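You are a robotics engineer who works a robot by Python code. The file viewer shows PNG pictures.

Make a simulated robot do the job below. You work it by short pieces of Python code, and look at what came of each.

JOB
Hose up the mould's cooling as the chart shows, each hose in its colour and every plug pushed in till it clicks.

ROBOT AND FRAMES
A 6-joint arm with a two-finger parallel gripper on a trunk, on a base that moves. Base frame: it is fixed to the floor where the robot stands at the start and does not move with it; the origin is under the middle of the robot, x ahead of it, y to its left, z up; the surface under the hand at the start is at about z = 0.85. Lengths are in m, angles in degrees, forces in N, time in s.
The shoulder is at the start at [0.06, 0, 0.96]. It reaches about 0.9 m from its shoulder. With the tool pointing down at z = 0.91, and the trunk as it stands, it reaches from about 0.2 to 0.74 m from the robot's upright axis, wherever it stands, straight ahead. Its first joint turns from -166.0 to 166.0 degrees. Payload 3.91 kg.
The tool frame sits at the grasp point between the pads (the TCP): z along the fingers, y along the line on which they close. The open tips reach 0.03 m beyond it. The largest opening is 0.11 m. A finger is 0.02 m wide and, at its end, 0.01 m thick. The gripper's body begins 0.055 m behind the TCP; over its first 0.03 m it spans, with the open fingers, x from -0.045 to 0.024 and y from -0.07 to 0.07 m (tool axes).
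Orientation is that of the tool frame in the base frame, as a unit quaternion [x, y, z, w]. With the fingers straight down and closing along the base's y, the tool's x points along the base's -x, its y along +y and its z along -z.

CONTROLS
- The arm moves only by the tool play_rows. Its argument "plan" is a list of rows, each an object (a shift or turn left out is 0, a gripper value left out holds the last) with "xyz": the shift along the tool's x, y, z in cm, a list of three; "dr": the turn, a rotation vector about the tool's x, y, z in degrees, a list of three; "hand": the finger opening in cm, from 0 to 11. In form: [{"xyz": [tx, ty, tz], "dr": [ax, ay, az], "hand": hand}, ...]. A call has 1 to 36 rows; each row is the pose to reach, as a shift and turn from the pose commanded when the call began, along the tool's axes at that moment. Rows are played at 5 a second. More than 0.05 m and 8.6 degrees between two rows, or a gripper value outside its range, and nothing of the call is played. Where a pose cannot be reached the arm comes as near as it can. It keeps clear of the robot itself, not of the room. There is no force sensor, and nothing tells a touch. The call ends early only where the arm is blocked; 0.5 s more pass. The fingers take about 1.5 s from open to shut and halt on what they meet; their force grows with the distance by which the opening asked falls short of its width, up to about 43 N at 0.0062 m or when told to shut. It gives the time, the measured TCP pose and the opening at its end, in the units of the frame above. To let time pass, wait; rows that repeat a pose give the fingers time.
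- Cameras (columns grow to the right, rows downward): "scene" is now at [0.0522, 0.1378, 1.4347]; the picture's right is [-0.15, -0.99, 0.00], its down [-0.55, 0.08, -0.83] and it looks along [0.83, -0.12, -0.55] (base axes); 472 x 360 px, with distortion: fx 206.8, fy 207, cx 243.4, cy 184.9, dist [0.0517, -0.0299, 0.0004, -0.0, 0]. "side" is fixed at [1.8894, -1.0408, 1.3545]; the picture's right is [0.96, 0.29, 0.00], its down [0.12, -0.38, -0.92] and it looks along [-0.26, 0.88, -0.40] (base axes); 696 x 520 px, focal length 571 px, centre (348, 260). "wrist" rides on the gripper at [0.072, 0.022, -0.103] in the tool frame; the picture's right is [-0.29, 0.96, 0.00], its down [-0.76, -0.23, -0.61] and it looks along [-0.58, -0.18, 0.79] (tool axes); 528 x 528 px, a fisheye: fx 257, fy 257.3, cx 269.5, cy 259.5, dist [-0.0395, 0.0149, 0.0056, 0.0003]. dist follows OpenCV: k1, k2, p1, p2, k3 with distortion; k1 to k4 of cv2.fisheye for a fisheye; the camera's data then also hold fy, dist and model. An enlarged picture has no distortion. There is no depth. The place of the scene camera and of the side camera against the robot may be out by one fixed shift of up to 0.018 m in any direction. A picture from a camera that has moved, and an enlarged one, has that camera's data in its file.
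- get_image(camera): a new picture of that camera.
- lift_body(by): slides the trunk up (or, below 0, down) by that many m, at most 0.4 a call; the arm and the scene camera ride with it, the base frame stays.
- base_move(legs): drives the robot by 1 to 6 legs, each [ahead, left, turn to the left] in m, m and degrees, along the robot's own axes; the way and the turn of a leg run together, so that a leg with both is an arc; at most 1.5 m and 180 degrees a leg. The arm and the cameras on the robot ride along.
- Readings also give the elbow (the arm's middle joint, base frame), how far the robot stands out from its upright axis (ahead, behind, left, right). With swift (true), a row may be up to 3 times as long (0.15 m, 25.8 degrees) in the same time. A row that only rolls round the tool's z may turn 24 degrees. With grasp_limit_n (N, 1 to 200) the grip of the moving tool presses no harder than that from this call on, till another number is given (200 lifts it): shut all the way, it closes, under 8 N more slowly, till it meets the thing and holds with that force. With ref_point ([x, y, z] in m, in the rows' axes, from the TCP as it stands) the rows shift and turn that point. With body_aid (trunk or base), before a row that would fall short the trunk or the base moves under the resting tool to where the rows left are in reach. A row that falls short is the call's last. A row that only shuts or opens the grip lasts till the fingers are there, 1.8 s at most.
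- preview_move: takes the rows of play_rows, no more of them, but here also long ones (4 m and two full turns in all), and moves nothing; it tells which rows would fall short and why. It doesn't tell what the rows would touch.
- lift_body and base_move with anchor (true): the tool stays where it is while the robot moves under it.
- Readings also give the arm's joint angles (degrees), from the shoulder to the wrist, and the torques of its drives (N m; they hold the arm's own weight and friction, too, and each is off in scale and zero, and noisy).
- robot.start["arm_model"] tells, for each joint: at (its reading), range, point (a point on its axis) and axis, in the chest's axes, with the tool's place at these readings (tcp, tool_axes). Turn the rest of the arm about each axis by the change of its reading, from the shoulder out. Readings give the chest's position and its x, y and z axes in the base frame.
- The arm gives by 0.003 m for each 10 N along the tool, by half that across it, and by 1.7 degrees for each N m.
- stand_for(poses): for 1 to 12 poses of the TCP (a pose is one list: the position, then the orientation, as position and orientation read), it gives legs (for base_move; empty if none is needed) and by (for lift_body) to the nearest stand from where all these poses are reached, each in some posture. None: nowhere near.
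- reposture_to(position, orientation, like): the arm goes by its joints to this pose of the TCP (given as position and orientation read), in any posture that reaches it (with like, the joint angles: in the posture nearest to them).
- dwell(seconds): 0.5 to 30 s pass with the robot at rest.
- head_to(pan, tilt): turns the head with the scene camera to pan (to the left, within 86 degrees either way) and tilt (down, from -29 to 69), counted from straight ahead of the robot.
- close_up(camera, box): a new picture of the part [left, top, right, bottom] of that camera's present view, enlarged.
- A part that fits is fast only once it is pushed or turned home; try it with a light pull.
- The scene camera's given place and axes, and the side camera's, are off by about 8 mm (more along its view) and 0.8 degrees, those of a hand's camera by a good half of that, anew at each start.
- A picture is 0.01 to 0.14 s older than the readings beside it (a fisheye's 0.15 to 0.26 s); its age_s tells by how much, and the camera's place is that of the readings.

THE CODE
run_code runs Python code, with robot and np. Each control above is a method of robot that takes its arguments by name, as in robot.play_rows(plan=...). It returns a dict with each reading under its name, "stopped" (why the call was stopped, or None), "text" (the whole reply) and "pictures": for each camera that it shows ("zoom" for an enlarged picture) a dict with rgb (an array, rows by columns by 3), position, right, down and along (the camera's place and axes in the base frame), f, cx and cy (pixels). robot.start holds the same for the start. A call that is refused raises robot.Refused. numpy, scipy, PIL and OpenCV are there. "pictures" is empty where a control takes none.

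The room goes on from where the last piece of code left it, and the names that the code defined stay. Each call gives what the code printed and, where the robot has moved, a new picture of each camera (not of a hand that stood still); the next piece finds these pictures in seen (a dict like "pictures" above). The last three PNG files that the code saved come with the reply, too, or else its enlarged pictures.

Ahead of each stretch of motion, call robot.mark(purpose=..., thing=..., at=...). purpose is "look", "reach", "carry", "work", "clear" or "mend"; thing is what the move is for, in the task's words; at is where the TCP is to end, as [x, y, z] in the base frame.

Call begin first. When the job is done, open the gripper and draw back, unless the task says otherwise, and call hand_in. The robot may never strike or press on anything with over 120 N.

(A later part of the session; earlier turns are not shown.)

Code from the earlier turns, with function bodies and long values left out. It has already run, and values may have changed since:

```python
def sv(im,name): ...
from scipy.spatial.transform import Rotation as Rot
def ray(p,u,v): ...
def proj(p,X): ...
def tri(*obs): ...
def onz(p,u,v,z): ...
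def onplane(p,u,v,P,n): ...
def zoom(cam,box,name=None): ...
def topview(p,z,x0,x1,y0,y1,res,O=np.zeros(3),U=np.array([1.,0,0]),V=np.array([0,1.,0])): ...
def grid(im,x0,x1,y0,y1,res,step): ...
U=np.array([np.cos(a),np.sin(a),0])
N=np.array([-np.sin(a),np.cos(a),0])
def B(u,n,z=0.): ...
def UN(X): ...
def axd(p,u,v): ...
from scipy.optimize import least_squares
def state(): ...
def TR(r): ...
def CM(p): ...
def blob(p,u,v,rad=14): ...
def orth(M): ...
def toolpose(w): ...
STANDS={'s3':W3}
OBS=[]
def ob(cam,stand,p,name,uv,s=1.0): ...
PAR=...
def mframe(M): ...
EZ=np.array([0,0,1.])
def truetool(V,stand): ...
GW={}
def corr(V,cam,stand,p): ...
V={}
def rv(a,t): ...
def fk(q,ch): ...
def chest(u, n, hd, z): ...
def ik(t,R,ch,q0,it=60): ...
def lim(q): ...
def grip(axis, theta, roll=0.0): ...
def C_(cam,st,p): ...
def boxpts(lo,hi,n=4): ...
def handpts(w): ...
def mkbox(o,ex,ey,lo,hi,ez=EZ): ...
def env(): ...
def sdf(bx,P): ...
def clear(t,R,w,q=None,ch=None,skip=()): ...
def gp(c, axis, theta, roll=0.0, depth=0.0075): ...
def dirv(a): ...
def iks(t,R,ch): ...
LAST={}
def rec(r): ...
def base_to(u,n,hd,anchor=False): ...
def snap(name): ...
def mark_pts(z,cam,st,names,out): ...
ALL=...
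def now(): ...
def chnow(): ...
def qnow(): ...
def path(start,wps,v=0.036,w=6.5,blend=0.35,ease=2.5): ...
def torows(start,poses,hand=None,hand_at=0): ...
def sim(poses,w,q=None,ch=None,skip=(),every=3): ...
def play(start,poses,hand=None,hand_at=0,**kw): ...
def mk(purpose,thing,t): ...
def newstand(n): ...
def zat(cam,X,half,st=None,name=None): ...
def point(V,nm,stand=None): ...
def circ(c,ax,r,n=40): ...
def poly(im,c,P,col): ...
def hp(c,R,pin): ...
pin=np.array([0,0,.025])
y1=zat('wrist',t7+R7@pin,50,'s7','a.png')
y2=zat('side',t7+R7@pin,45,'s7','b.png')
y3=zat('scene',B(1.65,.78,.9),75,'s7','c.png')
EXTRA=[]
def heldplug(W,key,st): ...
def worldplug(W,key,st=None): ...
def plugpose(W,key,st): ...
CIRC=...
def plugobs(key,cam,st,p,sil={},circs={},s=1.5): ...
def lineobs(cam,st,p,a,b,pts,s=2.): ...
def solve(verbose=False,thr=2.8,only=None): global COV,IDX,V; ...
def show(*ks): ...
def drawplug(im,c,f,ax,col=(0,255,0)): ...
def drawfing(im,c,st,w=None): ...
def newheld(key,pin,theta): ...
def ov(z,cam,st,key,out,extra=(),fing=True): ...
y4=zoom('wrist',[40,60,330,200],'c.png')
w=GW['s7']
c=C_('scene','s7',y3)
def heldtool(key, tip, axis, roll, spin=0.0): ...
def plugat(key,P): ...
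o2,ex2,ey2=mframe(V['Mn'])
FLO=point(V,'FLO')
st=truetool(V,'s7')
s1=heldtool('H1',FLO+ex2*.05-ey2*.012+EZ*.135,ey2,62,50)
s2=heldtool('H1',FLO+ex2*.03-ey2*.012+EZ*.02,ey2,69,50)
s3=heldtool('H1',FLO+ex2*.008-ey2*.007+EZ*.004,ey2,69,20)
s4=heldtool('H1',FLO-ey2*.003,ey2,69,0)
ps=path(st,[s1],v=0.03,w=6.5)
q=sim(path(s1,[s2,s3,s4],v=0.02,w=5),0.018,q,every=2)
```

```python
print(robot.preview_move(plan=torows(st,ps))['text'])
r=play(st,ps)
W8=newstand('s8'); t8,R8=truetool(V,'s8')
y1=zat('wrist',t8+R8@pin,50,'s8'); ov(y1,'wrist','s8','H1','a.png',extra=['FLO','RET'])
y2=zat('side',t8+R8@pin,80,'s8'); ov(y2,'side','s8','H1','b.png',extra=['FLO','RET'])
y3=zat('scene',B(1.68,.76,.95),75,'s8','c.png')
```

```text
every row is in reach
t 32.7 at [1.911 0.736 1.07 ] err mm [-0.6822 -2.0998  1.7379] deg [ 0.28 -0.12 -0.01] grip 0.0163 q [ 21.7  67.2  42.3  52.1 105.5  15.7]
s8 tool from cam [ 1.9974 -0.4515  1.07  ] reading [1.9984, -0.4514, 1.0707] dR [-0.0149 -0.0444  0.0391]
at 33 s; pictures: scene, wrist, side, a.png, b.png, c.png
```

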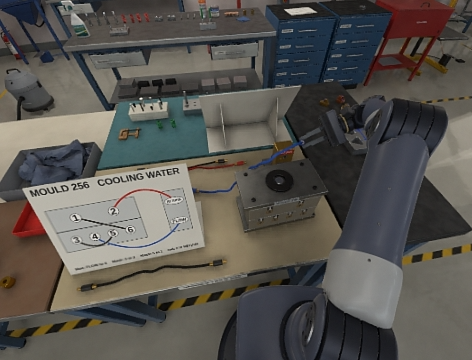

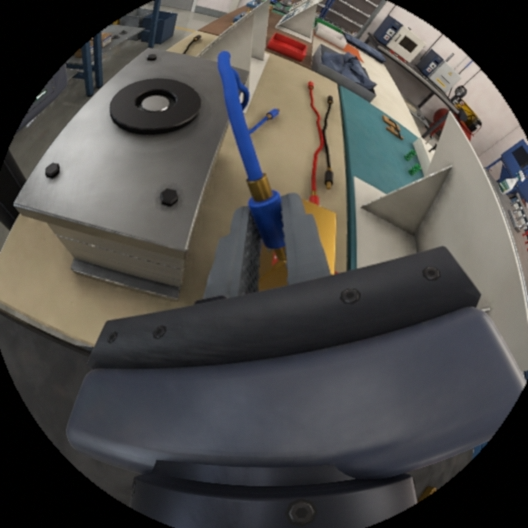

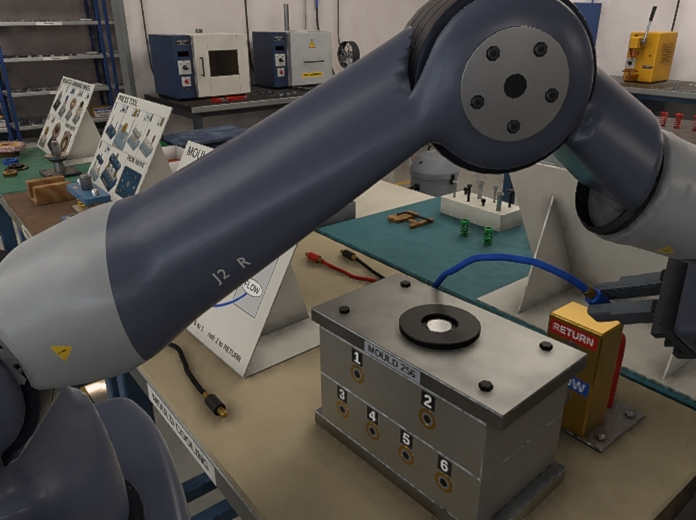

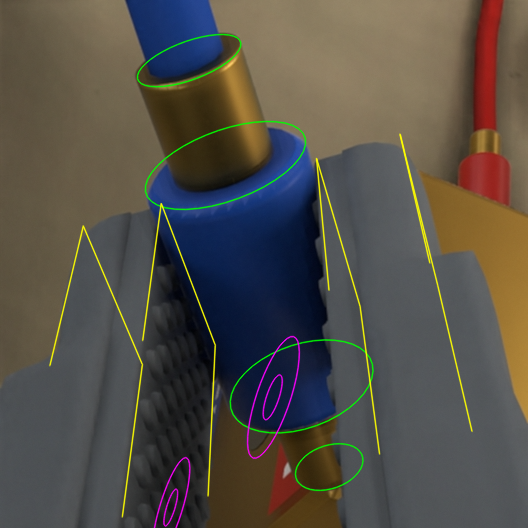

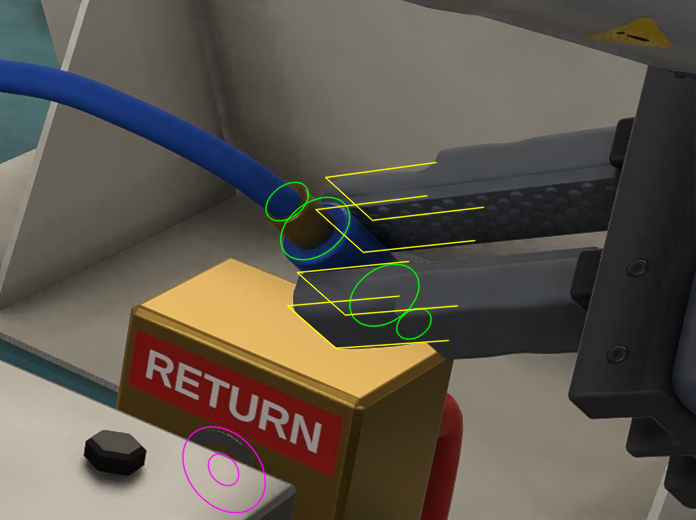

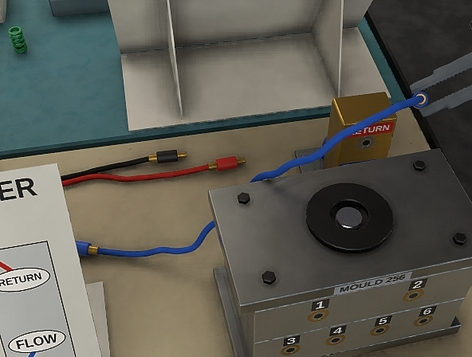

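```python
st=truetool(V,'s8')
s2=heldtool('H1',FLO+ex2*.026-ey2*.012+EZ*.014,ey2,69,42)
ps=path(st,[s2],v=0.018,w=5); sim(ps,0.018,every=0)
r=play(st,ps); print(LAST['joint torques'])
W9=newstand('s9'); t8,R8=truetool(V,'s9')
y1=zat('wrist',t8+R8@pin,50,'s9'); ov(y1,'wrist','s9','H1','a.png',extra=['FLO','RET'])
y2=zat('side',t8+R8@pin,80,'s9'); ov(y2,'side','s9','H1','b.png',extra=['FLO','RET'])
y3=zat('scene',B(1.68,.76,.95),75,'s9','c.png')
```

```text
rows 10 max joint step 2.3 limit margin 9.9 worst ((0.0107, 'manif', 'hand'), 9)
t 35.0 at [1.8912 0.736  0.9418] err mm [-1.1508  0.4897 -1.0054] deg [-0.25  0.15  0.06] grip 0.0163 q [ 21.1  82.1  39.6  55.8 102.4  -0.1]
[1.02, -21.17, 0.22, -5.15, 0.63, 0.82, -0.1]
s9 tool from cam [ 1.9809 -0.4406  0.9419] reading [1.983, -0.4414, 0.9426] dR [-0.088  -0.0044  0.0415]
at 36 s; pictures: scene, wrist, side, a.png, b.png, c.png
```

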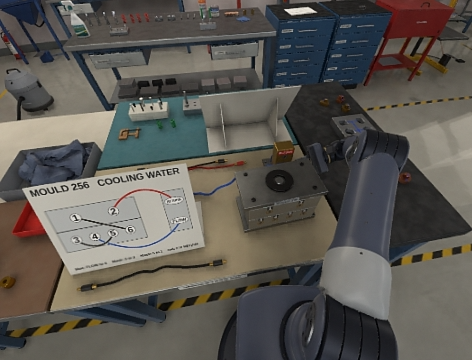

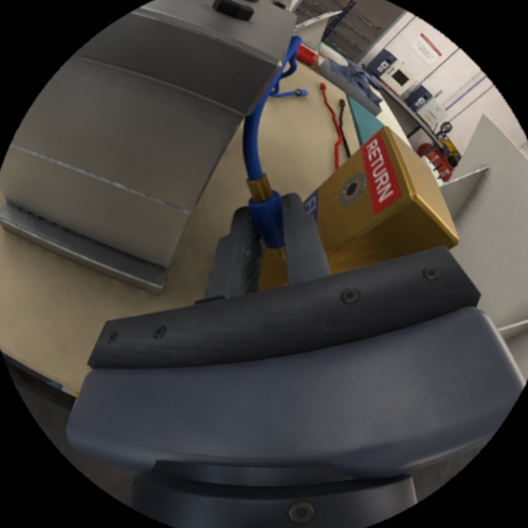

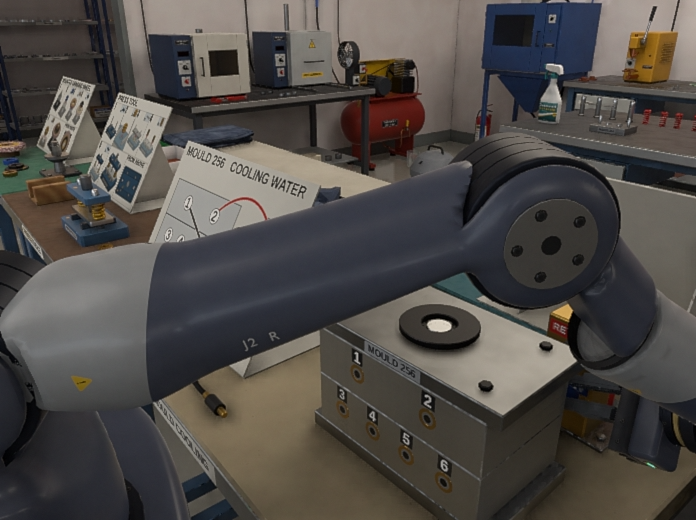

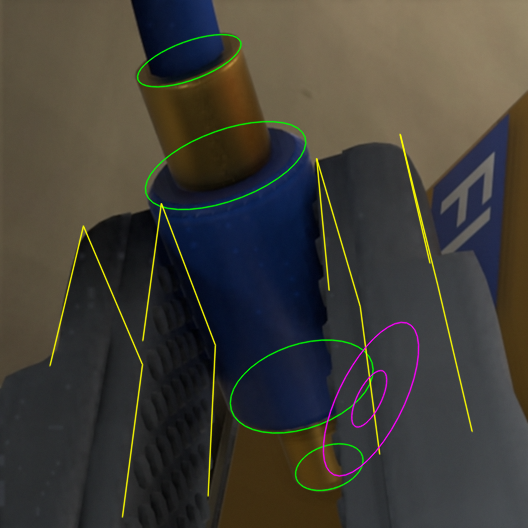

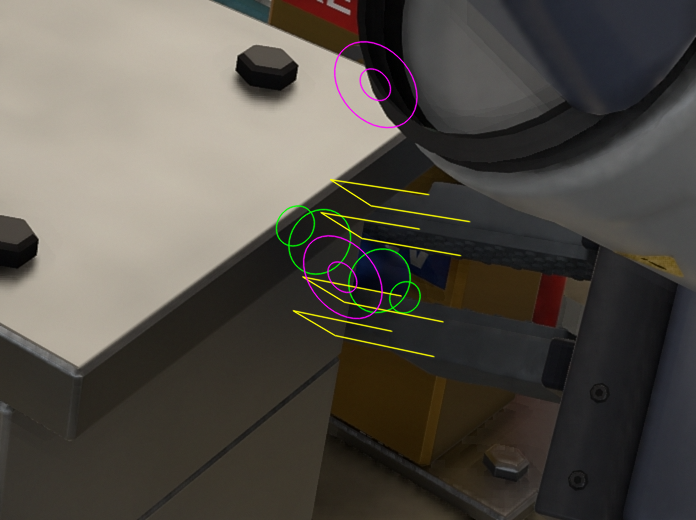

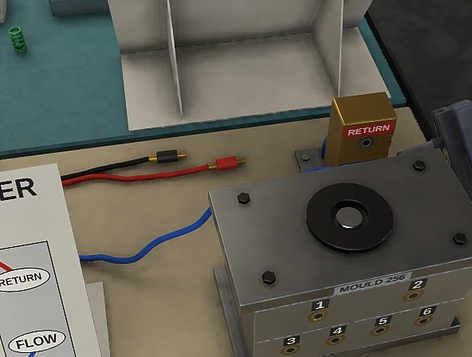

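```python
y4=zoom('wrist',[300,115,470,285]); mark_pts(y4,'wrist','s9',ALL,'a.png')
y5=zoom('wrist',[322,160,382,220]); mark_pts(y5,'wrist','s9',ALL,'b.png')
print(blob(y5,*proj(C_('wrist','s9',y5),point(V,'RET')),70))
```

```text
mFL 206.1 139.4
mFR 256.1 306.3
mBL 313.4 234.8
mBR 391.6 408.5
RET 109.3 307.6
RET 244.9 301.2
(np.float64(239.65532691669432), np.float64(280.68652505808166))
at 36 s; pictures: a.png, b.png
```

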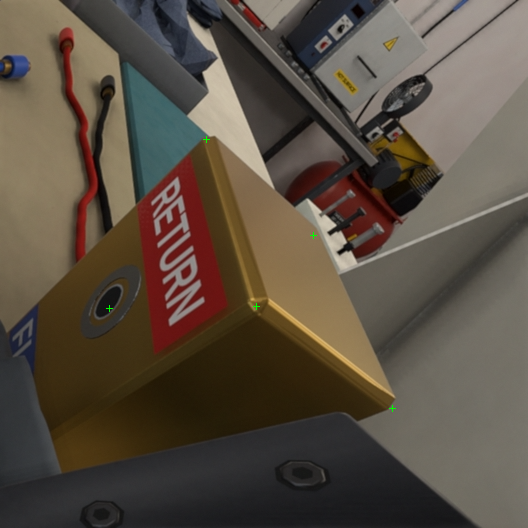

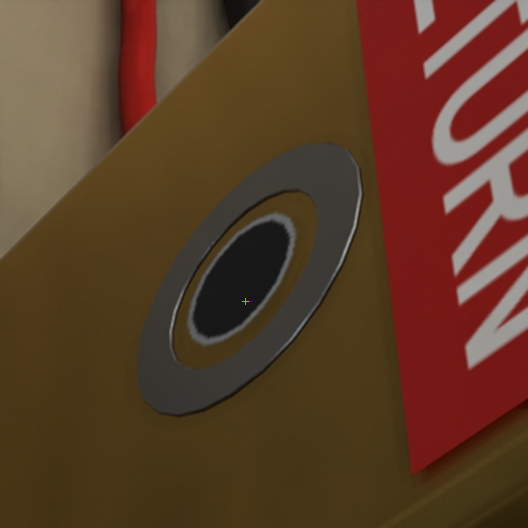

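```python
ob('wrist','s9',y5,'RET',(241,280),3)
for nm,uv in dict(mFL=(212,137),mFR=(259,302),mBR=(395,405)).items(): ob('wrist','s9',y4,nm,uv,2.5)
PAR['mp']=(np.array([0,-.0005]),np.array([.001,.001]))
_point2=point
def point(V,nm,stand=None):
    X=_point2(V,nm,stand)
    if nm in('RET','FLO'):
        _,ex,ey=mframe(V['Mn']); X=X+ex*V['mp'][0]+ey*V['mp'][1]
    return X
solve(); show('Mn','mp','wt','wr','w_s9','H1')
o2,ex2,ey2=mframe(V['Mn']); FLO=point(V,'FLO'); print(UN(FLO))
st=truetool(V,'s9'); print(plugat('H1',st))
s3=heldtool('H1',FLO+ex2*.008-ey2*.006+EZ*.003,ey2,69,18)
s4=heldtool('H1',FLO-ey2*.0035,ey2,69,0)
ps=path(st,[s3,s4],v=0.01,w=5); sim(ps,0.018,every=0)
for p in ps: print(plugat('H1',p)[:2])
```

```text
rms 0.57
Mn [ 1.85    0.7709 -0.0225  0.0337  0.0482  1.003   0.967   0.9025] +- [0.0005 0.0006 0.0081 0.0003 0.0007 0.0005 0.0006 0.0009]
mp [-0.0002 -0.0012] +- [0.0005 0.0005]
wt [-0.0002  0.0059  0.0028] +- [0.0003 0.0004 0.0006]
wr [ 0.0002 -0.0048  0.0031] +- [0.0018 0.0019 0.0017]
w_s9 [ 0.0001  0.0001 -0.0002 -0.0001 -0.0001  0.    ] +- [0.0004 0.0005 0.0004 0.001  0.001  0.001 ]
H1 [-0.0157 -0.0001  0.0256  0.038  -0.0035] +- [0.0002 0.0002 0.0003 0.0038 0.0035]
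[1.8498 0.7698 0.9025]
(array([1.875 , 0.7587, 0.9144]), array([1.8616, 0.718 , 0.9493]), array([ 0.2416,  0.7362, -0.6321]))
rows 11 max joint step 5.4 limit margin 12.9 worst ((0.0097, 'manif', 'hand'), 0)
(array([1.8743, 0.759 , 0.914 ]), array([1.8611, 0.7177, 0.9482]))
(array([1.8722, 0.7598, 0.9127]), array([1.8597, 0.7166, 0.9449]))
(array([1.8689, 0.761 , 0.9109]), array([1.8575, 0.7151, 0.9396]))
(array([1.8653, 0.762 , 0.9091]), array([1.8552, 0.7137, 0.9339]))
(array([1.8618, 0.7629, 0.9073]), array([1.853 , 0.7124, 0.9281]))
(array([1.8585, 0.7637, 0.9059]), array([1.8511, 0.7114, 0.9224]))
(array([1.8558, 0.7645, 0.9047]), array([1.85  , 0.7109, 0.9169]))
(array([1.8536, 0.7653, 0.9039]), array([1.8494, 0.7108, 0.9117]))
(array([1.8515, 0.7659, 0.9031]), array([1.8489, 0.7108, 0.9067]))
(array([1.8502, 0.7662, 0.9026]), array([1.8486, 0.7109, 0.9035]))
(array([1.8497, 0.7663, 0.9025]), array([1.8485, 0.711 , 0.9025]))
at 36 s; pictures: none, as the robot has not moved
```

```python
s4=heldtool('H1',FLO-ey2*.0025,ey2,69,0)
ps=path(st,[s3,s4],v=0.01,w=5)
r=play(st,ps); print(LAST['joint torques'])
W10=newstand('s10'); t8,R8=truetool(V,'s10'); print(plugat('H1',(t8,R8)))
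y1=zat('wrist',t8+R8@pin,50,'s10'); ov(y1,'wrist','s10','H1','a.png',extra=['FLO','RET'])
y2=zat('side',FLO,45,'s10'); ov(y2,'side','s10','H1','b.png',extra=['FLO','RET'])
y3=zat('wrist',FLO,30,'s10','c.png')
```

```text
t 38.3 at [1.8705 0.7371 0.9126] err mm [-1.902   0.3494  1.1309] deg [ 0.1  -0.04  0.03] grip 0.0163 q [ 19.6  84.2  41.1  56.3  99.1 -44.6]
[0.4, -19.78, 0.1, -3.98, 0.0, 1.13, -0.12]
s10 tool from cam [ 1.9644 -0.4281  0.9126] reading [1.9678, -0.429, 0.9133] dR [-0.0597 -0.0792  0.0223]
(array([1.8478, 0.7676, 0.9036]), array([1.8466, 0.7124, 0.9036]), array([0.0219, 0.9998, 0.0017]))
at 38 s; pictures: scene, wrist, side, a.png, b.png, c.png
```

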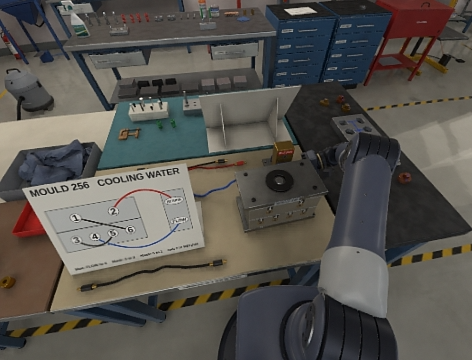

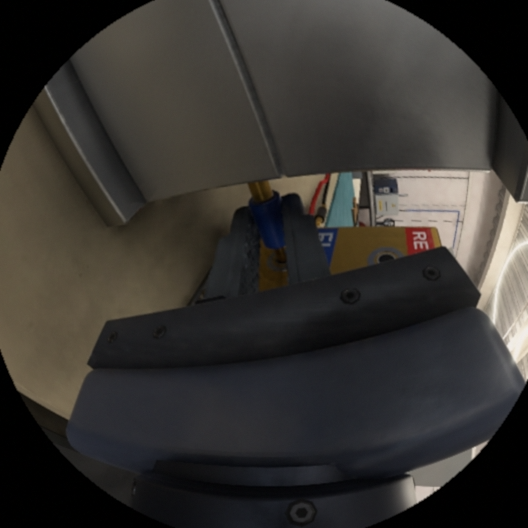

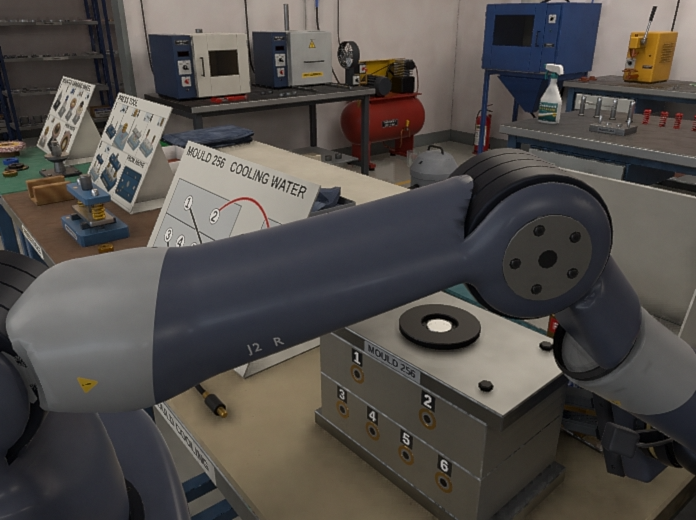

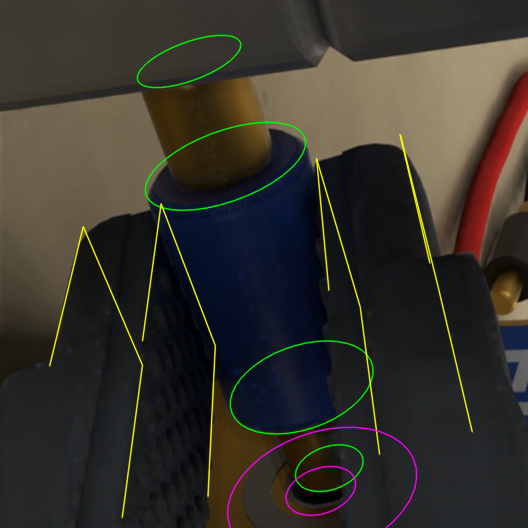

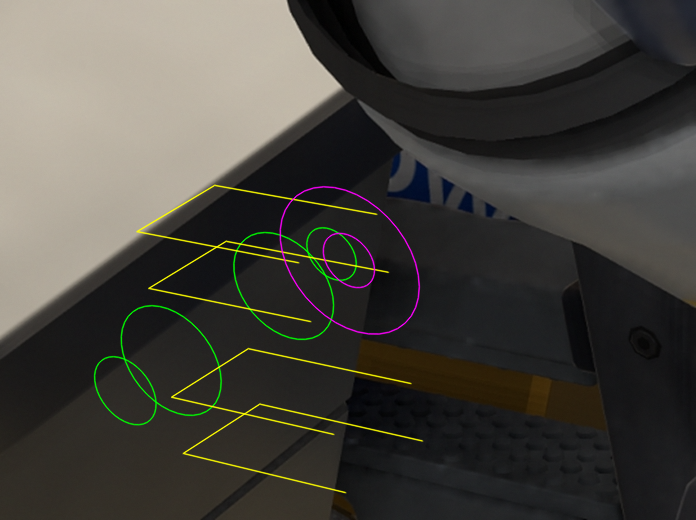

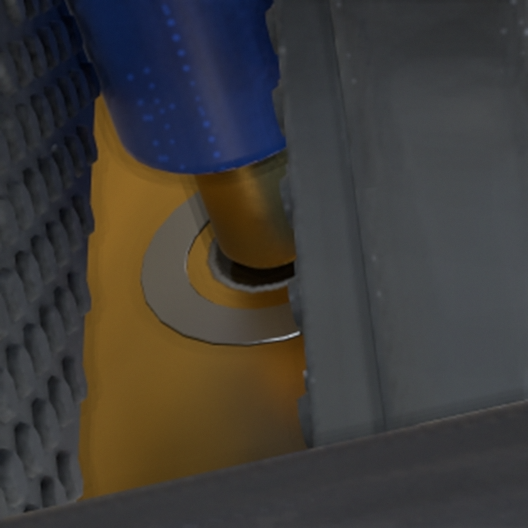

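```python
PAR['ring']=(np.array([.0045,.0075,.0115,.0005]),np.array([.001,.001,.001,.0006]))   # bore, ring inner, ring outer, ring's stand-off
PAR['ringM']=(np.array([.0045,.0075,.0115,.0005]),np.array([.001,.001,.001,.0006]))
def cdist(c,cen,ax,r,pts):
    P=circ(cen,ax,r,61)-c['position']; z=P@c['along']; Q=np.c_[c['cx']+c['f']*(P@c['right'])/z,c['cy']+c['f']*(P@c['down'])/z]; A=Q[:-1];D=Q[1:]-A; out=[]
    for uv in pts:
        tt=np.clip(((uv-A)*D).sum(1)/(D*D).sum(1),0,1); E=uv-A-tt[:,None]*D; i=np.argmin((E*E).sum(1)); out.append(np.linalg.norm(E[i])*np.sign(D[i,0]*E[i,1]-D[i,1]*E[i,0]))
    return out
def portobs(nm,cam,st,p,bore=(),inner=(),outer=(),s=2.):
    p={k:v for k,v in p.items() if k!='rgb'}; mo=nm[0]=='p'
    def fn(W):
        c=corr(W,cam,st,p); X=point(W,nm); ey=mframe(W['M' if mo else 'Mn'])[2]; g=W['ringM' if mo else 'ring']
        return np.array(cdist(c,X,ey,g[0],bore)+cdist(c,X-ey*g[3],ey,g[1],inner)+cdist(c,X-ey*g[3],ey,g[2],outer))/s
    EXTRA.append((nm+' ring '+cam+' '+st,fn))
portobs('RET','wrist','s9',y5,bore=[(272,219),(292,240),(270,295),(215,338),(193,315),(215,262)],inner=[(295,190),(318,215),(290,295),(240,350),(190,370),(171,335),(200,255),(245,205)],outer=[(336,143),(360,190),(318,308),(240,388),(170,415),(139,372),(168,275),(260,175)],s=3)
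portobs('FLO','wrist','s10',y3,bore=[(216,258),(230,279),(260,285),(290,278)],inner=[(187,265),(200,293),(250,309),(285,305),(205,226)],outer=[(142,265),(150,305),(190,335),(250,343),(290,337),(160,222),(195,194)],s=2.5)
plugobs('H1','wrist','s10',y3,sil=dict(nose=[(197,180),(213,230)],sleeve=[(103,95),(80,40)]),circs=dict(tip=[(240,263),(265,268),(290,262)],front=[(160,169),(200,174),(250,166),(280,153)]),s=2.5)
for k in PAR:
    if k.startswith('w_'): PAR[k]=(np.zeros(6),np.r_[[.001]*3,[np.radians(.08)]*3])
solve(); show('Mn','mp','ring','w_s10','H1','len')
def ov(z,cam,st,key,out,extra=(),fing=False):
    im=z['rgb'].copy(); c=C_(cam,st,z)
    if key: drawplug(im,c,*plugpose(V,key,st))
    if fing: drawfing(im,c,st)
    for nm in extra:
        mo=nm[0]=='p'; ey=mframe(V['M' if mo else 'Mn'])[2]; g=V['ringM' if mo else 'ring']; X=point(V,nm)
        poly(im,c,circ(X,ey,g[0]),(255,0,255))
        for r_ in g[1:3]: poly(im,c,circ(X-ey*g[3],ey,r_),(255,0,255))
    sv(im,out)
def offs(key,st,nm):
    def fn(W):
        f,ax=heldplug(W,key,st); _,ex,ey=mframe(W['M' if nm[0]=='p' else 'Mn']); d=f+ax*W['len'][0]-point(W,nm)
        return np.array([d@ex,d@ey,d[2],ax@ex,ax[2]])
    r0=fn(V); J=np.zeros((5,len(COV)))
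    for k in IDX:
        for j in range(len(V[k])):
            W=dict(V); W[k]=V[k].copy(); W[k][j]+=1e-6; J[:,IDX[k].start+j]=(fn(W)-r0)/1e-6
    sd=np.sqrt(np.diag(J@COV@J.T)); print('nose - port: right, in, up (mm)',np.round(r0[:3]*1000,2),'+-',np.round(sd[:3]*1000,2),'axis right/up (deg)',np.round(np.degrees(r0[3:]),2),'+-',np.round(np.degrees(sd[3:]),2)); return r0
e=offs('H1','s10','FLO')
ov(y3,'wrist','s10','H1','a.png',extra=['FLO']); ov(y5,'wrist','s9',None,'b.png',extra=['RET'])
```

```text
rms 0.571
Mn [ 1.8499  0.7708 -0.0203  0.0337  0.0483  1.0033  0.9672  0.903 ] +- [0.0007 0.0008 0.0071 0.0003 0.0007 0.0007 0.0007 0.0008]
mp [-0.0003 -0.0012] +- [0.0005 0.0005]
ring [ 0.005   0.0076  0.0115 -0.0001] +- [0.0001 0.0001 0.0001 0.0001]
w_s10 [ 0.0013  0.0002 -0.0005  0.     -0.0001 -0.0001] +- [0.0006 0.0009 0.0008 0.0014 0.0014 0.0014]
H1 [-0.0157 -0.0002  0.0256  0.0365 -0.0051] +- [0.0002 0.0002 0.0003 0.0039 0.0034]
len [ 0.0136 -0.0301 -0.0419] +- [0.0003 0.0002 0.0002]
nose - port: right, in, up (mm) [-0.62 -0.96  0.01] +- [0.89 0.88 0.58] axis right/up (deg) [0.21 0.04] +- [0.46 0.2 ]
at 38 s; pictures: a.png, b.png
```

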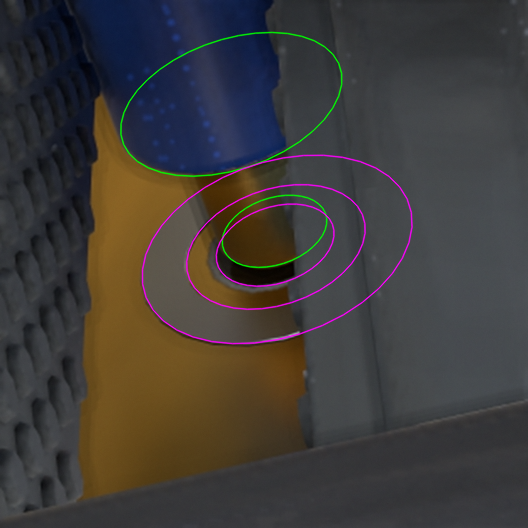

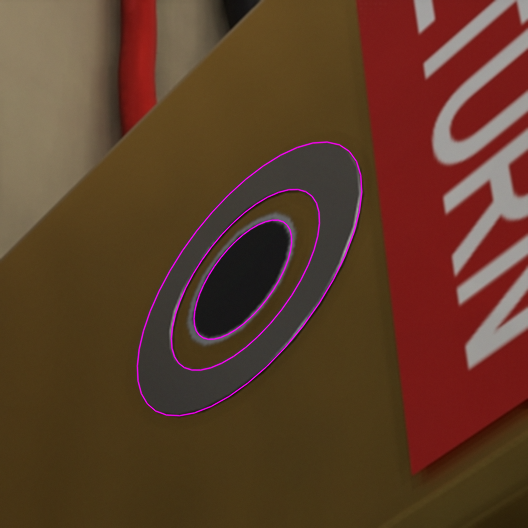

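```python
def rel(ds,hand=None,R=None,drs=None,**kw):
    # rows of small shifts given in the base frame, from the commanded pose
    R=now()[1] if R is None else R; rows=[]
    for i,d in enumerate(ds):
        row={'xyz':[float(x) for x in R.T@np.array(d)*100]}
        if drs is not None: row['dr']=[float(x) for x in np.degrees(R.T@np.array(drs[i]))]
        if hand is not None and hand[i] is not None: row['hand']=float(hand[i]*100)
        rows.append(row)
    r=rec(robot.play_rows(plan=rows,**kw)); t,_=now(); print('t',LAST['time_s'],'cam',UN(t),'tcp',UN(np.array(LAST['position'])),'grip',LAST['grip_width'],'tq',LAST['joint torques']); return r
o2,ex2,ey2=mframe(V['Mn']); FLO=point(V,'FLO')
mk('work','blue plug into FLOW',heldtool('H1',FLO+ey2*.014,ey2,69)[0])
print(UN(truetool(V,'s10')[0]))
lat=ex2*0.0003
rel([lat+ey2*s for s in(.001,.003,.005,.007)])
W11=newstand('s11')
y3=zat('wrist',FLO-ey2*.008,34,'s11','a.png'); ov(y3,'wrist','s11','H1','b.png',extra=['FLO'])
```

```text
[1.8715 0.7379 0.9121]
t 39.3 cam [1.8721 0.7415 0.9132] tcp [1.8741 0.7428 0.9121] grip 0.0163 tq [0.16, -21.65, -0.37, -5.68, 0.95, 0.56, -0.07]
s11 tool from cam [ 1.9682 -0.4253  0.9132] reading [1.9706, -0.4253, 0.9121] dR [-0.1281 -0.2934  0.0118]
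at 39 s; pictures: scene, wrist, side, a.png, b.png
```

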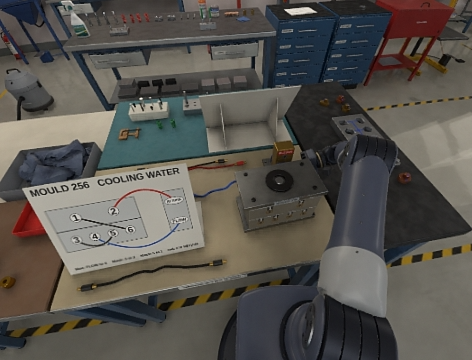

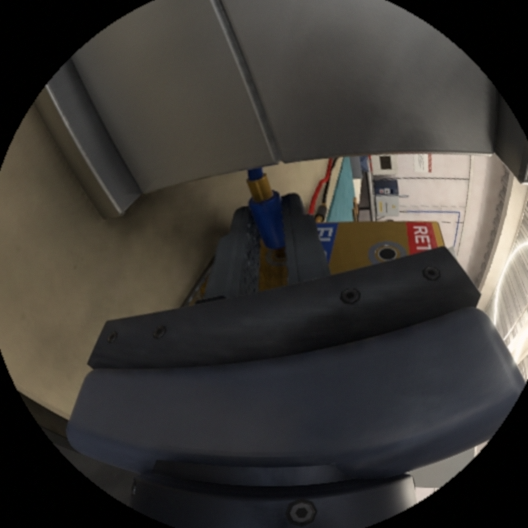

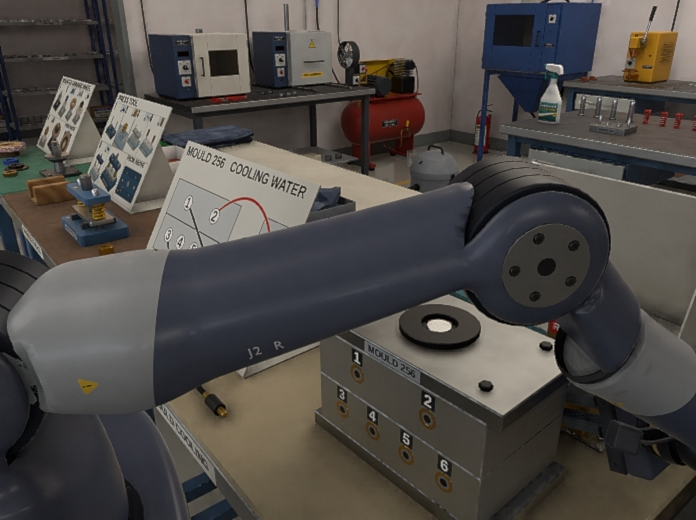

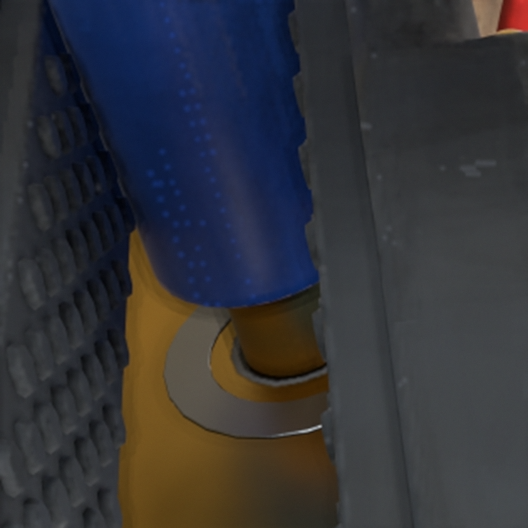

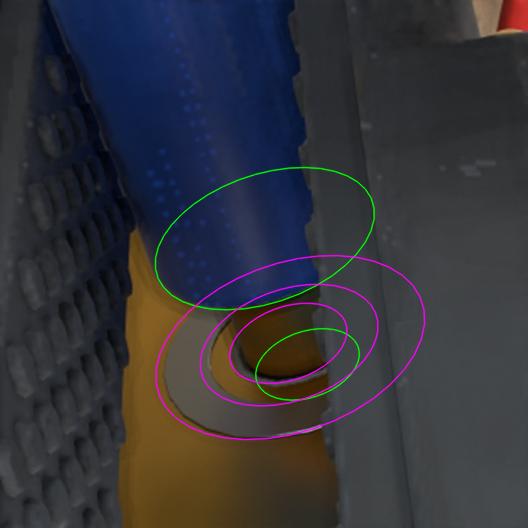

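```python
PAR['w_s11']=(np.zeros(6),np.r_[[.001]*3,[np.radians(.08)]*3])
portobs('FLO','wrist','s11',y3,inner=[(209,360),(222,388),(270,403),(310,399),(222,328)],outer=[(164,372),(175,405),(215,431),(265,437),(310,432),(178,332),(200,310)],s=2.5)
plugobs('H1','wrist','s11',y3,sil=dict(nose=[(233,318),(244,355)],sleeve=[(137,232),(60,30)]),circs=dict(front=[(190,302),(225,307),(270,302),(310,287)]),s=2.5)
solve(); e=offs('H1','s11','FLO'); e=offs('H1','s10','FLO')
def jacw(q=None):
    p,Rc,P,AX=fk(qnow() if q is None else q,chnow()); return np.cross(AX,p-P),AX
Jv,Jw=jacw(); print('torque per 10 N push',Jv@ey2*10,' lateral',Jv@ex2*10,' up',Jv@EZ*10)
print(UN(truetool(V,'s11')[0]-truetool(V,'s10')[0])*1000, UN(np.degrees(Rot.from_matrix(truetool(V,'s11')[1]@truetool(V,'s10')[1].T).as_rotvec())))
```

```text
rms 0.564
nose - port: right, in, up (mm) [0.07 2.47 0.14] +- [0.9  0.85 0.6 ] axis right/up (deg) [-0.07 -0.27] +- [0.45 0.19]
nose - port: right, in, up (mm) [-0.66 -0.91 -0.08] +- [0.88 0.87 0.57] axis right/up (deg) [0.23 0.01] +- [0.45 0.19]
torque per 10 N push [-1.2584 -1.9365 -2.4597  1.3803 -1.4954 -0.0002]  lateral [ 5.4218 -1.1521 -1.4598 -0.4797 -0.5483  0.0001]  up [-0.005  -5.3037 -1.7021  1.3956  1.2906 -0.0003]
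[0.9503 3.5201 0.3873] [-0.2837 -0.0571  0.2993]
at 39 s; pictures: none, as the robot has not moved
```

```python
def depthpic(key,nm,stn,half=34):
    newstand(stn); PAR['w_'+stn]=(np.zeros(6),np.r_[[.001]*3,[np.radians(.08)]*3]); t,R=truetool(V,stn); f,ax=heldplug(V,key,stn)
    z=zat('wrist',f,half,stn); 
    g=np.clip((z['rgb']/255.)**0.7*255,0,255).astype(np.uint8); sv(g,'a.png'); ov(z,'wrist',stn,key,'b.png',extra=[nm]); 
    _,ex,ey=mframe(V['M' if nm[0]=='p' else 'Mn']); d=f-point(V,nm); print('sleeve front - port by readings (mm)',np.round(np.array([d@ex,d@ey,d[2]])*1000,1)); return z
rel([ey2*s for s in(.002,.004,.006,.008)])
y3=depthpic('H1','FLO','s12')
```

```text
t 40.5 cam [1.8728 0.7484 0.9123] tcp [1.8735 0.7482 0.9129] grip 0.0163 tq [-0.9, -21.71, 0.39, -6.59, 1.9, -1.34, -0.04]
s12 tool from cam [ 1.9726 -0.4199  0.9123] reading [1.9731, -0.4205, 0.9129] dR [-0.1174 -0.1504  0.1129]
sleeve front - port by readings (mm) [ 0.3 -4.4 -0.1]
at 41 s; pictures: scene, wrist, side, a.png, b.png
```

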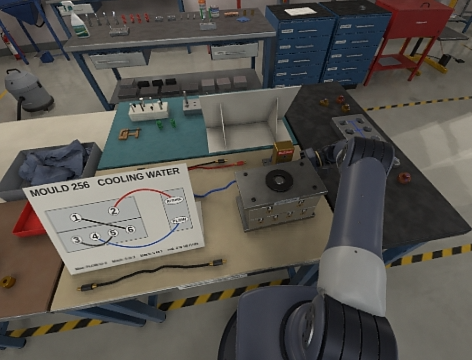

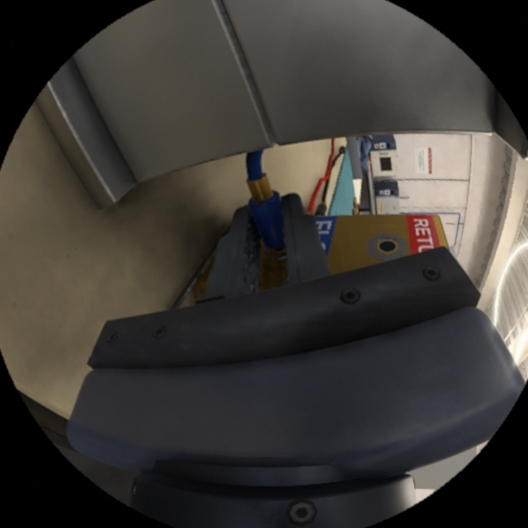

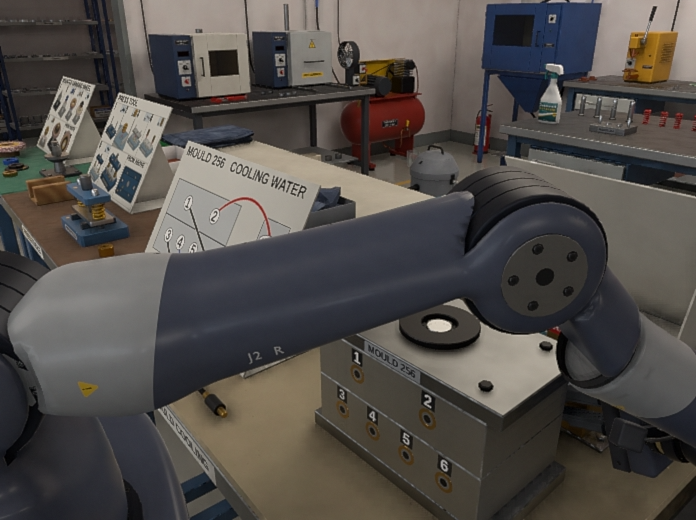

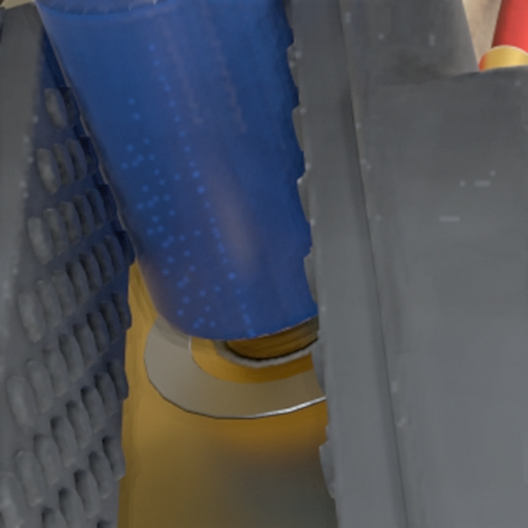

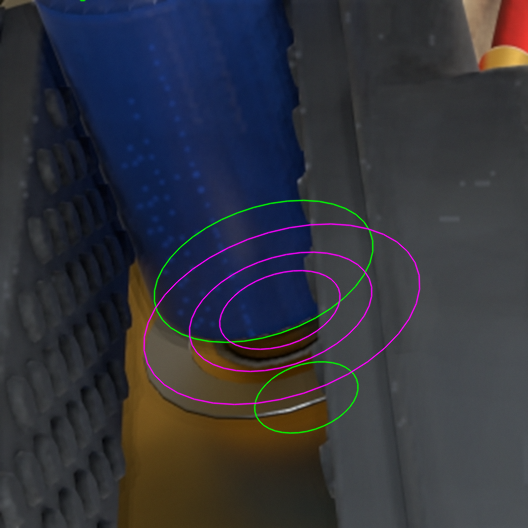

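```python
rel([ey2*s for s in(.002,.004,.006,.008,.009)])
y3=depthpic('H1','FLO','s13')
```

```text
t 41.7 cam [1.8724 0.7546 0.9134] tcp [1.873  0.7534 0.9141] grip 0.0163 tq [-3.21, -25.35, 0.06, -9.94, 3.87, -3.04, -0.04]
s13 tool from cam [ 1.9757 -0.4145  0.9134] reading [1.9755, -0.4159, 0.9141] dR [-0.0287 -0.0178  0.0332]
sleeve front - port by readings (mm) [-0.4  1.6  0.9]
at 42 s; pictures: scene, wrist, side, a.png, b.png
```

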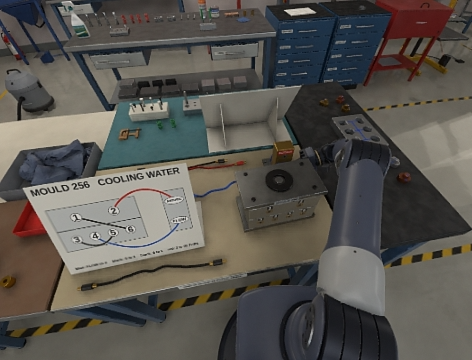

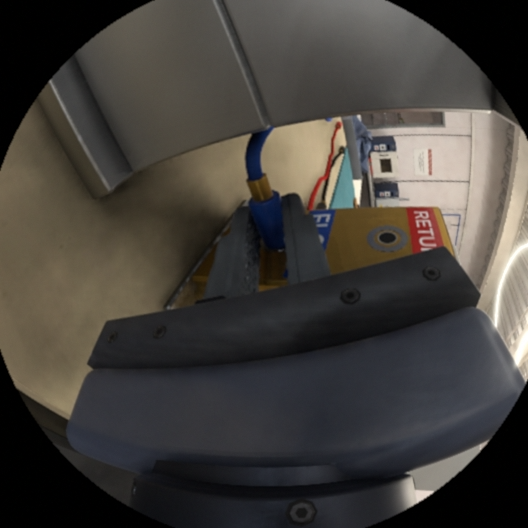

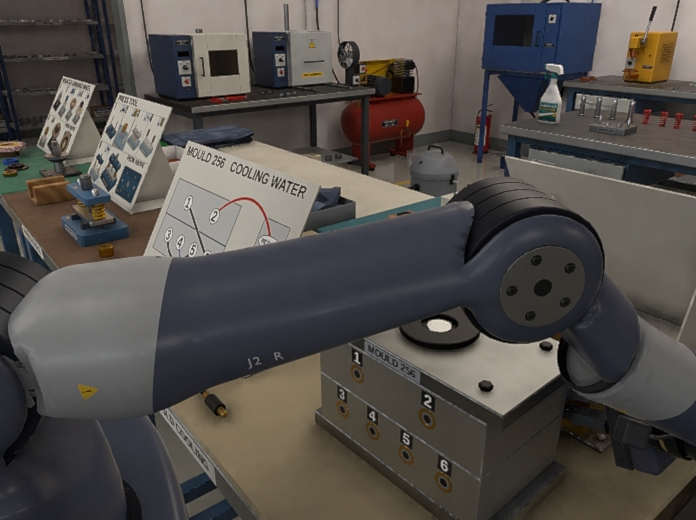

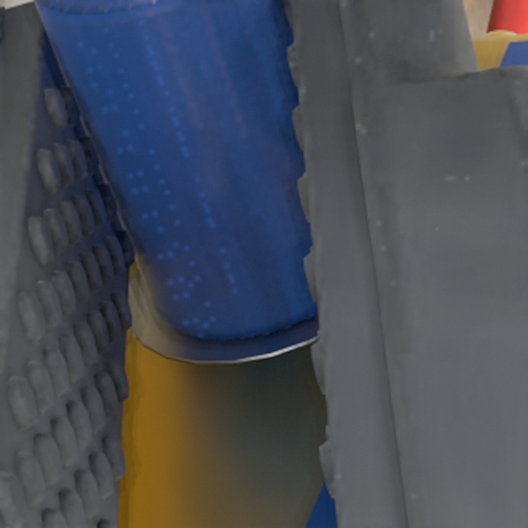

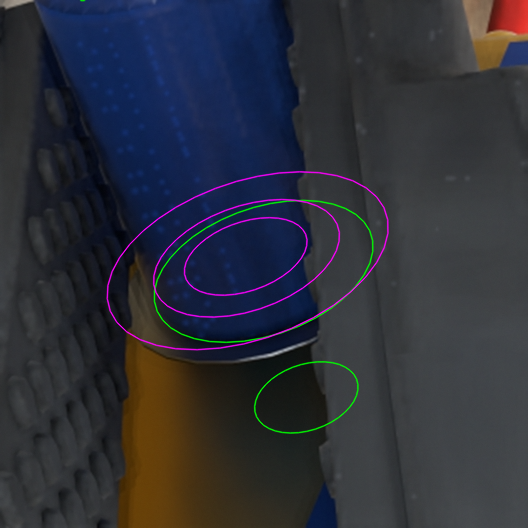

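```python
rel([ey2*s for s in(.0015,.003)])
y3=depthpic('H1','FLO','s14')
```

```text
t 42.2 cam [1.8729 0.753  0.9114] tcp [1.873  0.7535 0.914 ] grip 0.0163 tq [-2.93, -25.2, 0.08, -10.48, 4.11, -4.39, 0.03]
s14 tool from cam [ 1.9752 -0.4162  0.9114] reading [1.9756, -0.4158, 0.914] dR [-0.3999 -0.0919  0.025 ]
sleeve front - port by readings (mm) [ 0.1 -0.1 -1.2]
at 42 s; pictures: scene, wrist, side, a.png, b.png
```

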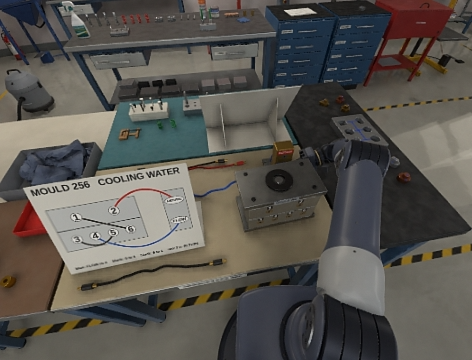

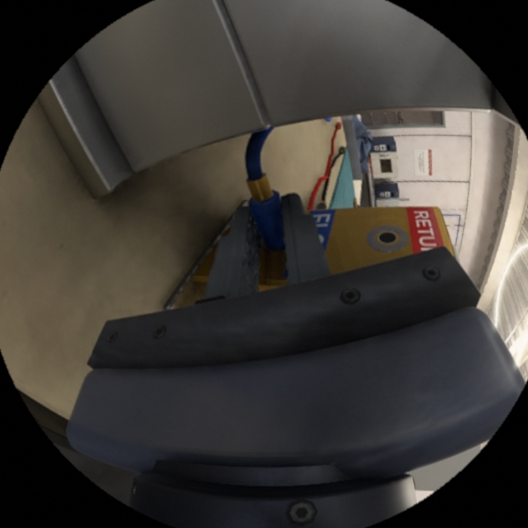

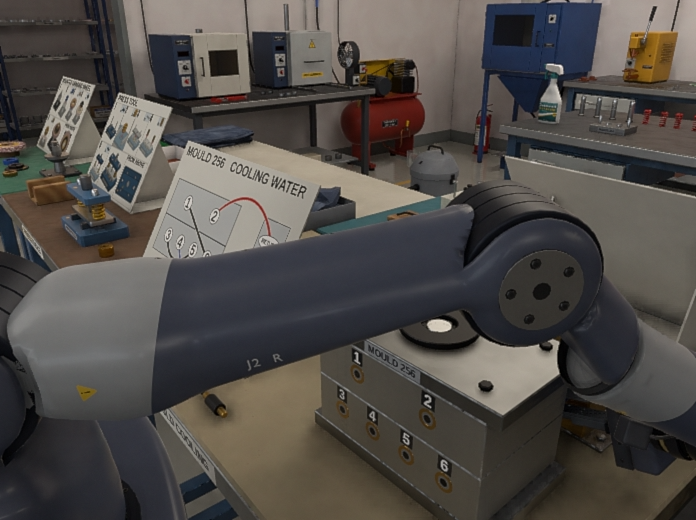

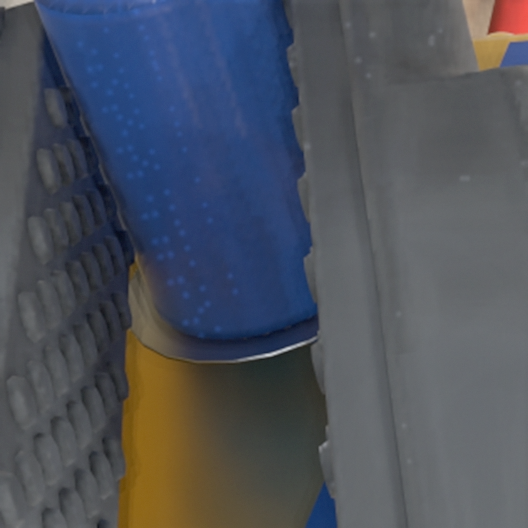

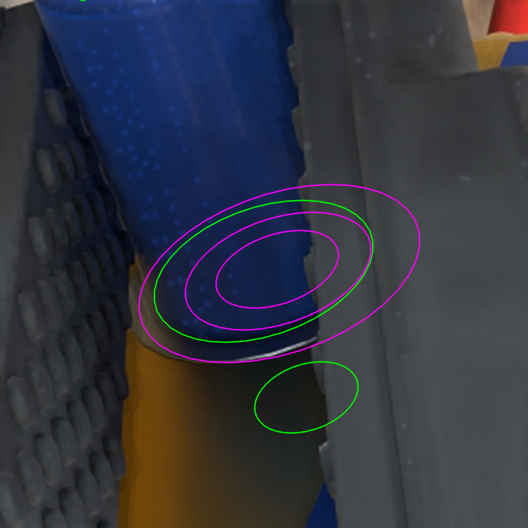

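```python
rel([-ey2*s for s in(.004,.008,.012,.015)])
y3=depthpic('H1','FLO','s15')
```

```text
t 43.4 cam [1.8729 0.7537 0.914 ] tcp [1.8722 0.7531 0.9124] grip 0.0163 tq [1.75, -19.03, -0.02, -1.76, -0.94, 2.3, -0.04]
s15 tool from cam [ 1.9756 -0.4155  0.914 ] reading [1.9747, -0.4157, 0.9124] dR [-0.1702  0.0642 -0.0139]
sleeve front - port by readings (mm) [0.6 1.5 1.7]
at 43 s; pictures: scene, wrist, side, a.png, b.png
```

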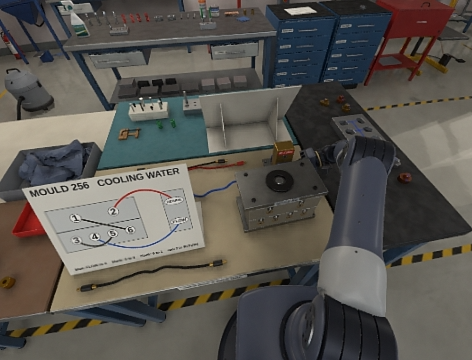

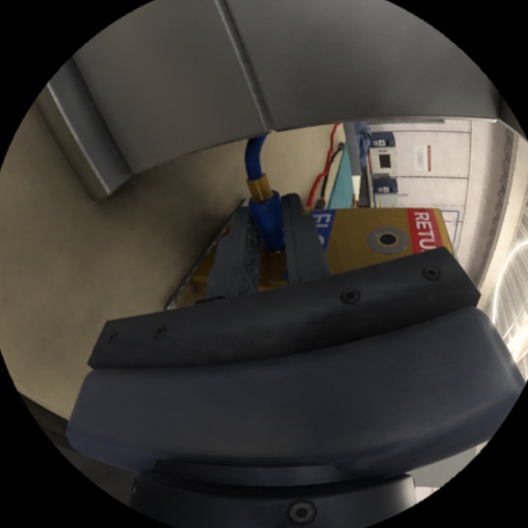

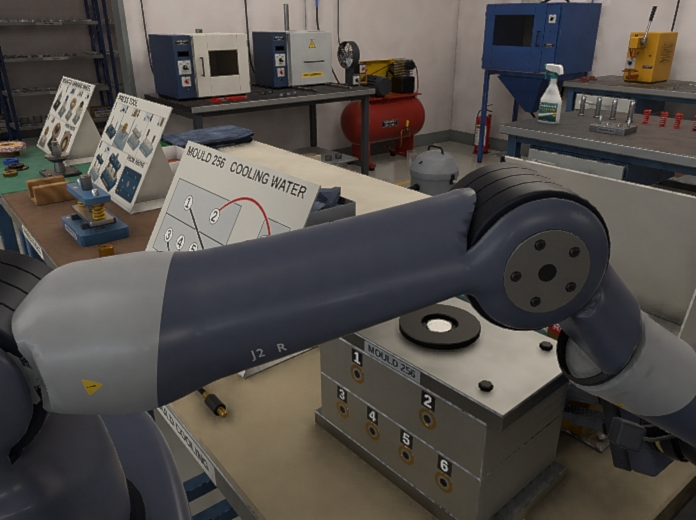

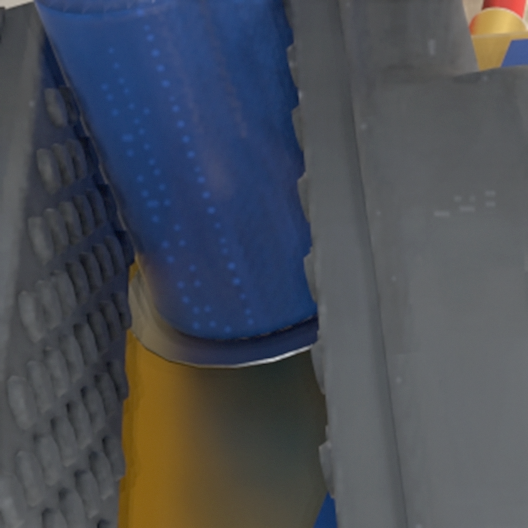

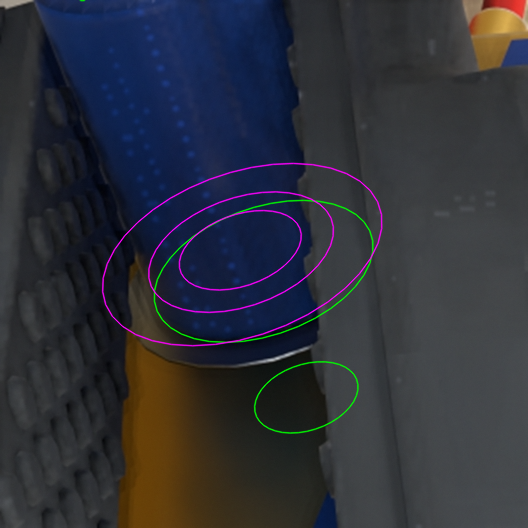

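```python
c=C_('wrist','s9',STANDS['s9'])
print([UN(onz(c,*uv,.859)) for uv in [(306,93),(300,93),(285,94),(273,94)]])
ext=(1.1,1.8,0.55,1.0)
sv(grid(topview(c,.859,*ext,0.001,U=U,V=N),*ext,0.001,0.05),'a.png')
y=zat('scene',B(1.5,.76,.9),50,'s15','b.png')
c=C_('scene','s15',y)
sv(grid(topview(c,.856,*ext,0.001,U=U,V=N),*ext,0.001,0.05),'c.png')
```

```text
[array([1.377 , 0.7965, 0.859 ]), array([1.403 , 0.7813, 0.859 ]), array([1.4634, 0.7491, 0.859 ]), array([1.4985, 0.7269, 0.859 ])]
at 43 s; pictures: a.png, b.png, c.png
```

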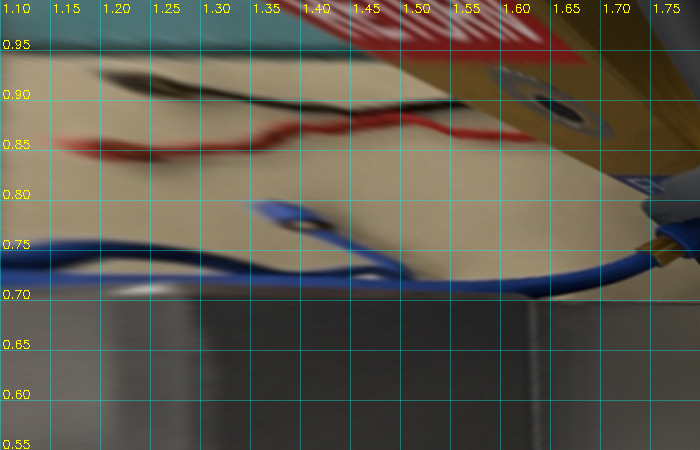

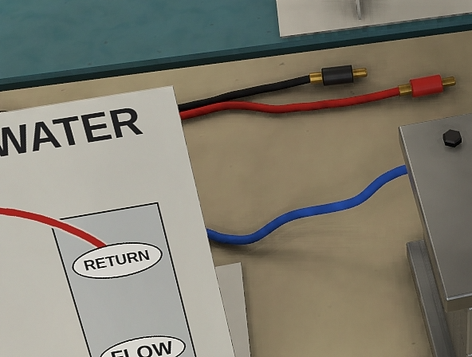

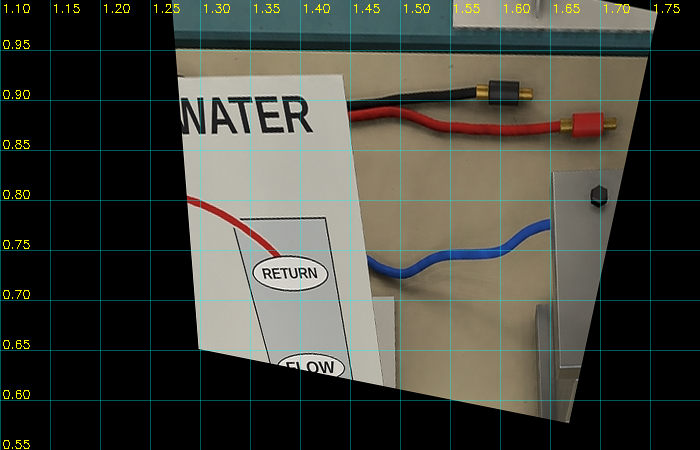

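```python
ya=zoom('side',[0,330,260,520],'a.png'); yb=zoom('scene',[200,250,350,360],'b.png'); yc=zoom('side',[330,150,696,480],'c.png')
ch=chnow(); print(UN(ch[0]))
c=C_('scene','s15',yb)
def chf(X): return ch[1].T@(X-ch[0])
```

```text
[1.7233 0.1457 1.1391]
at 43 s; pictures: a.png, b.png, c.png
```

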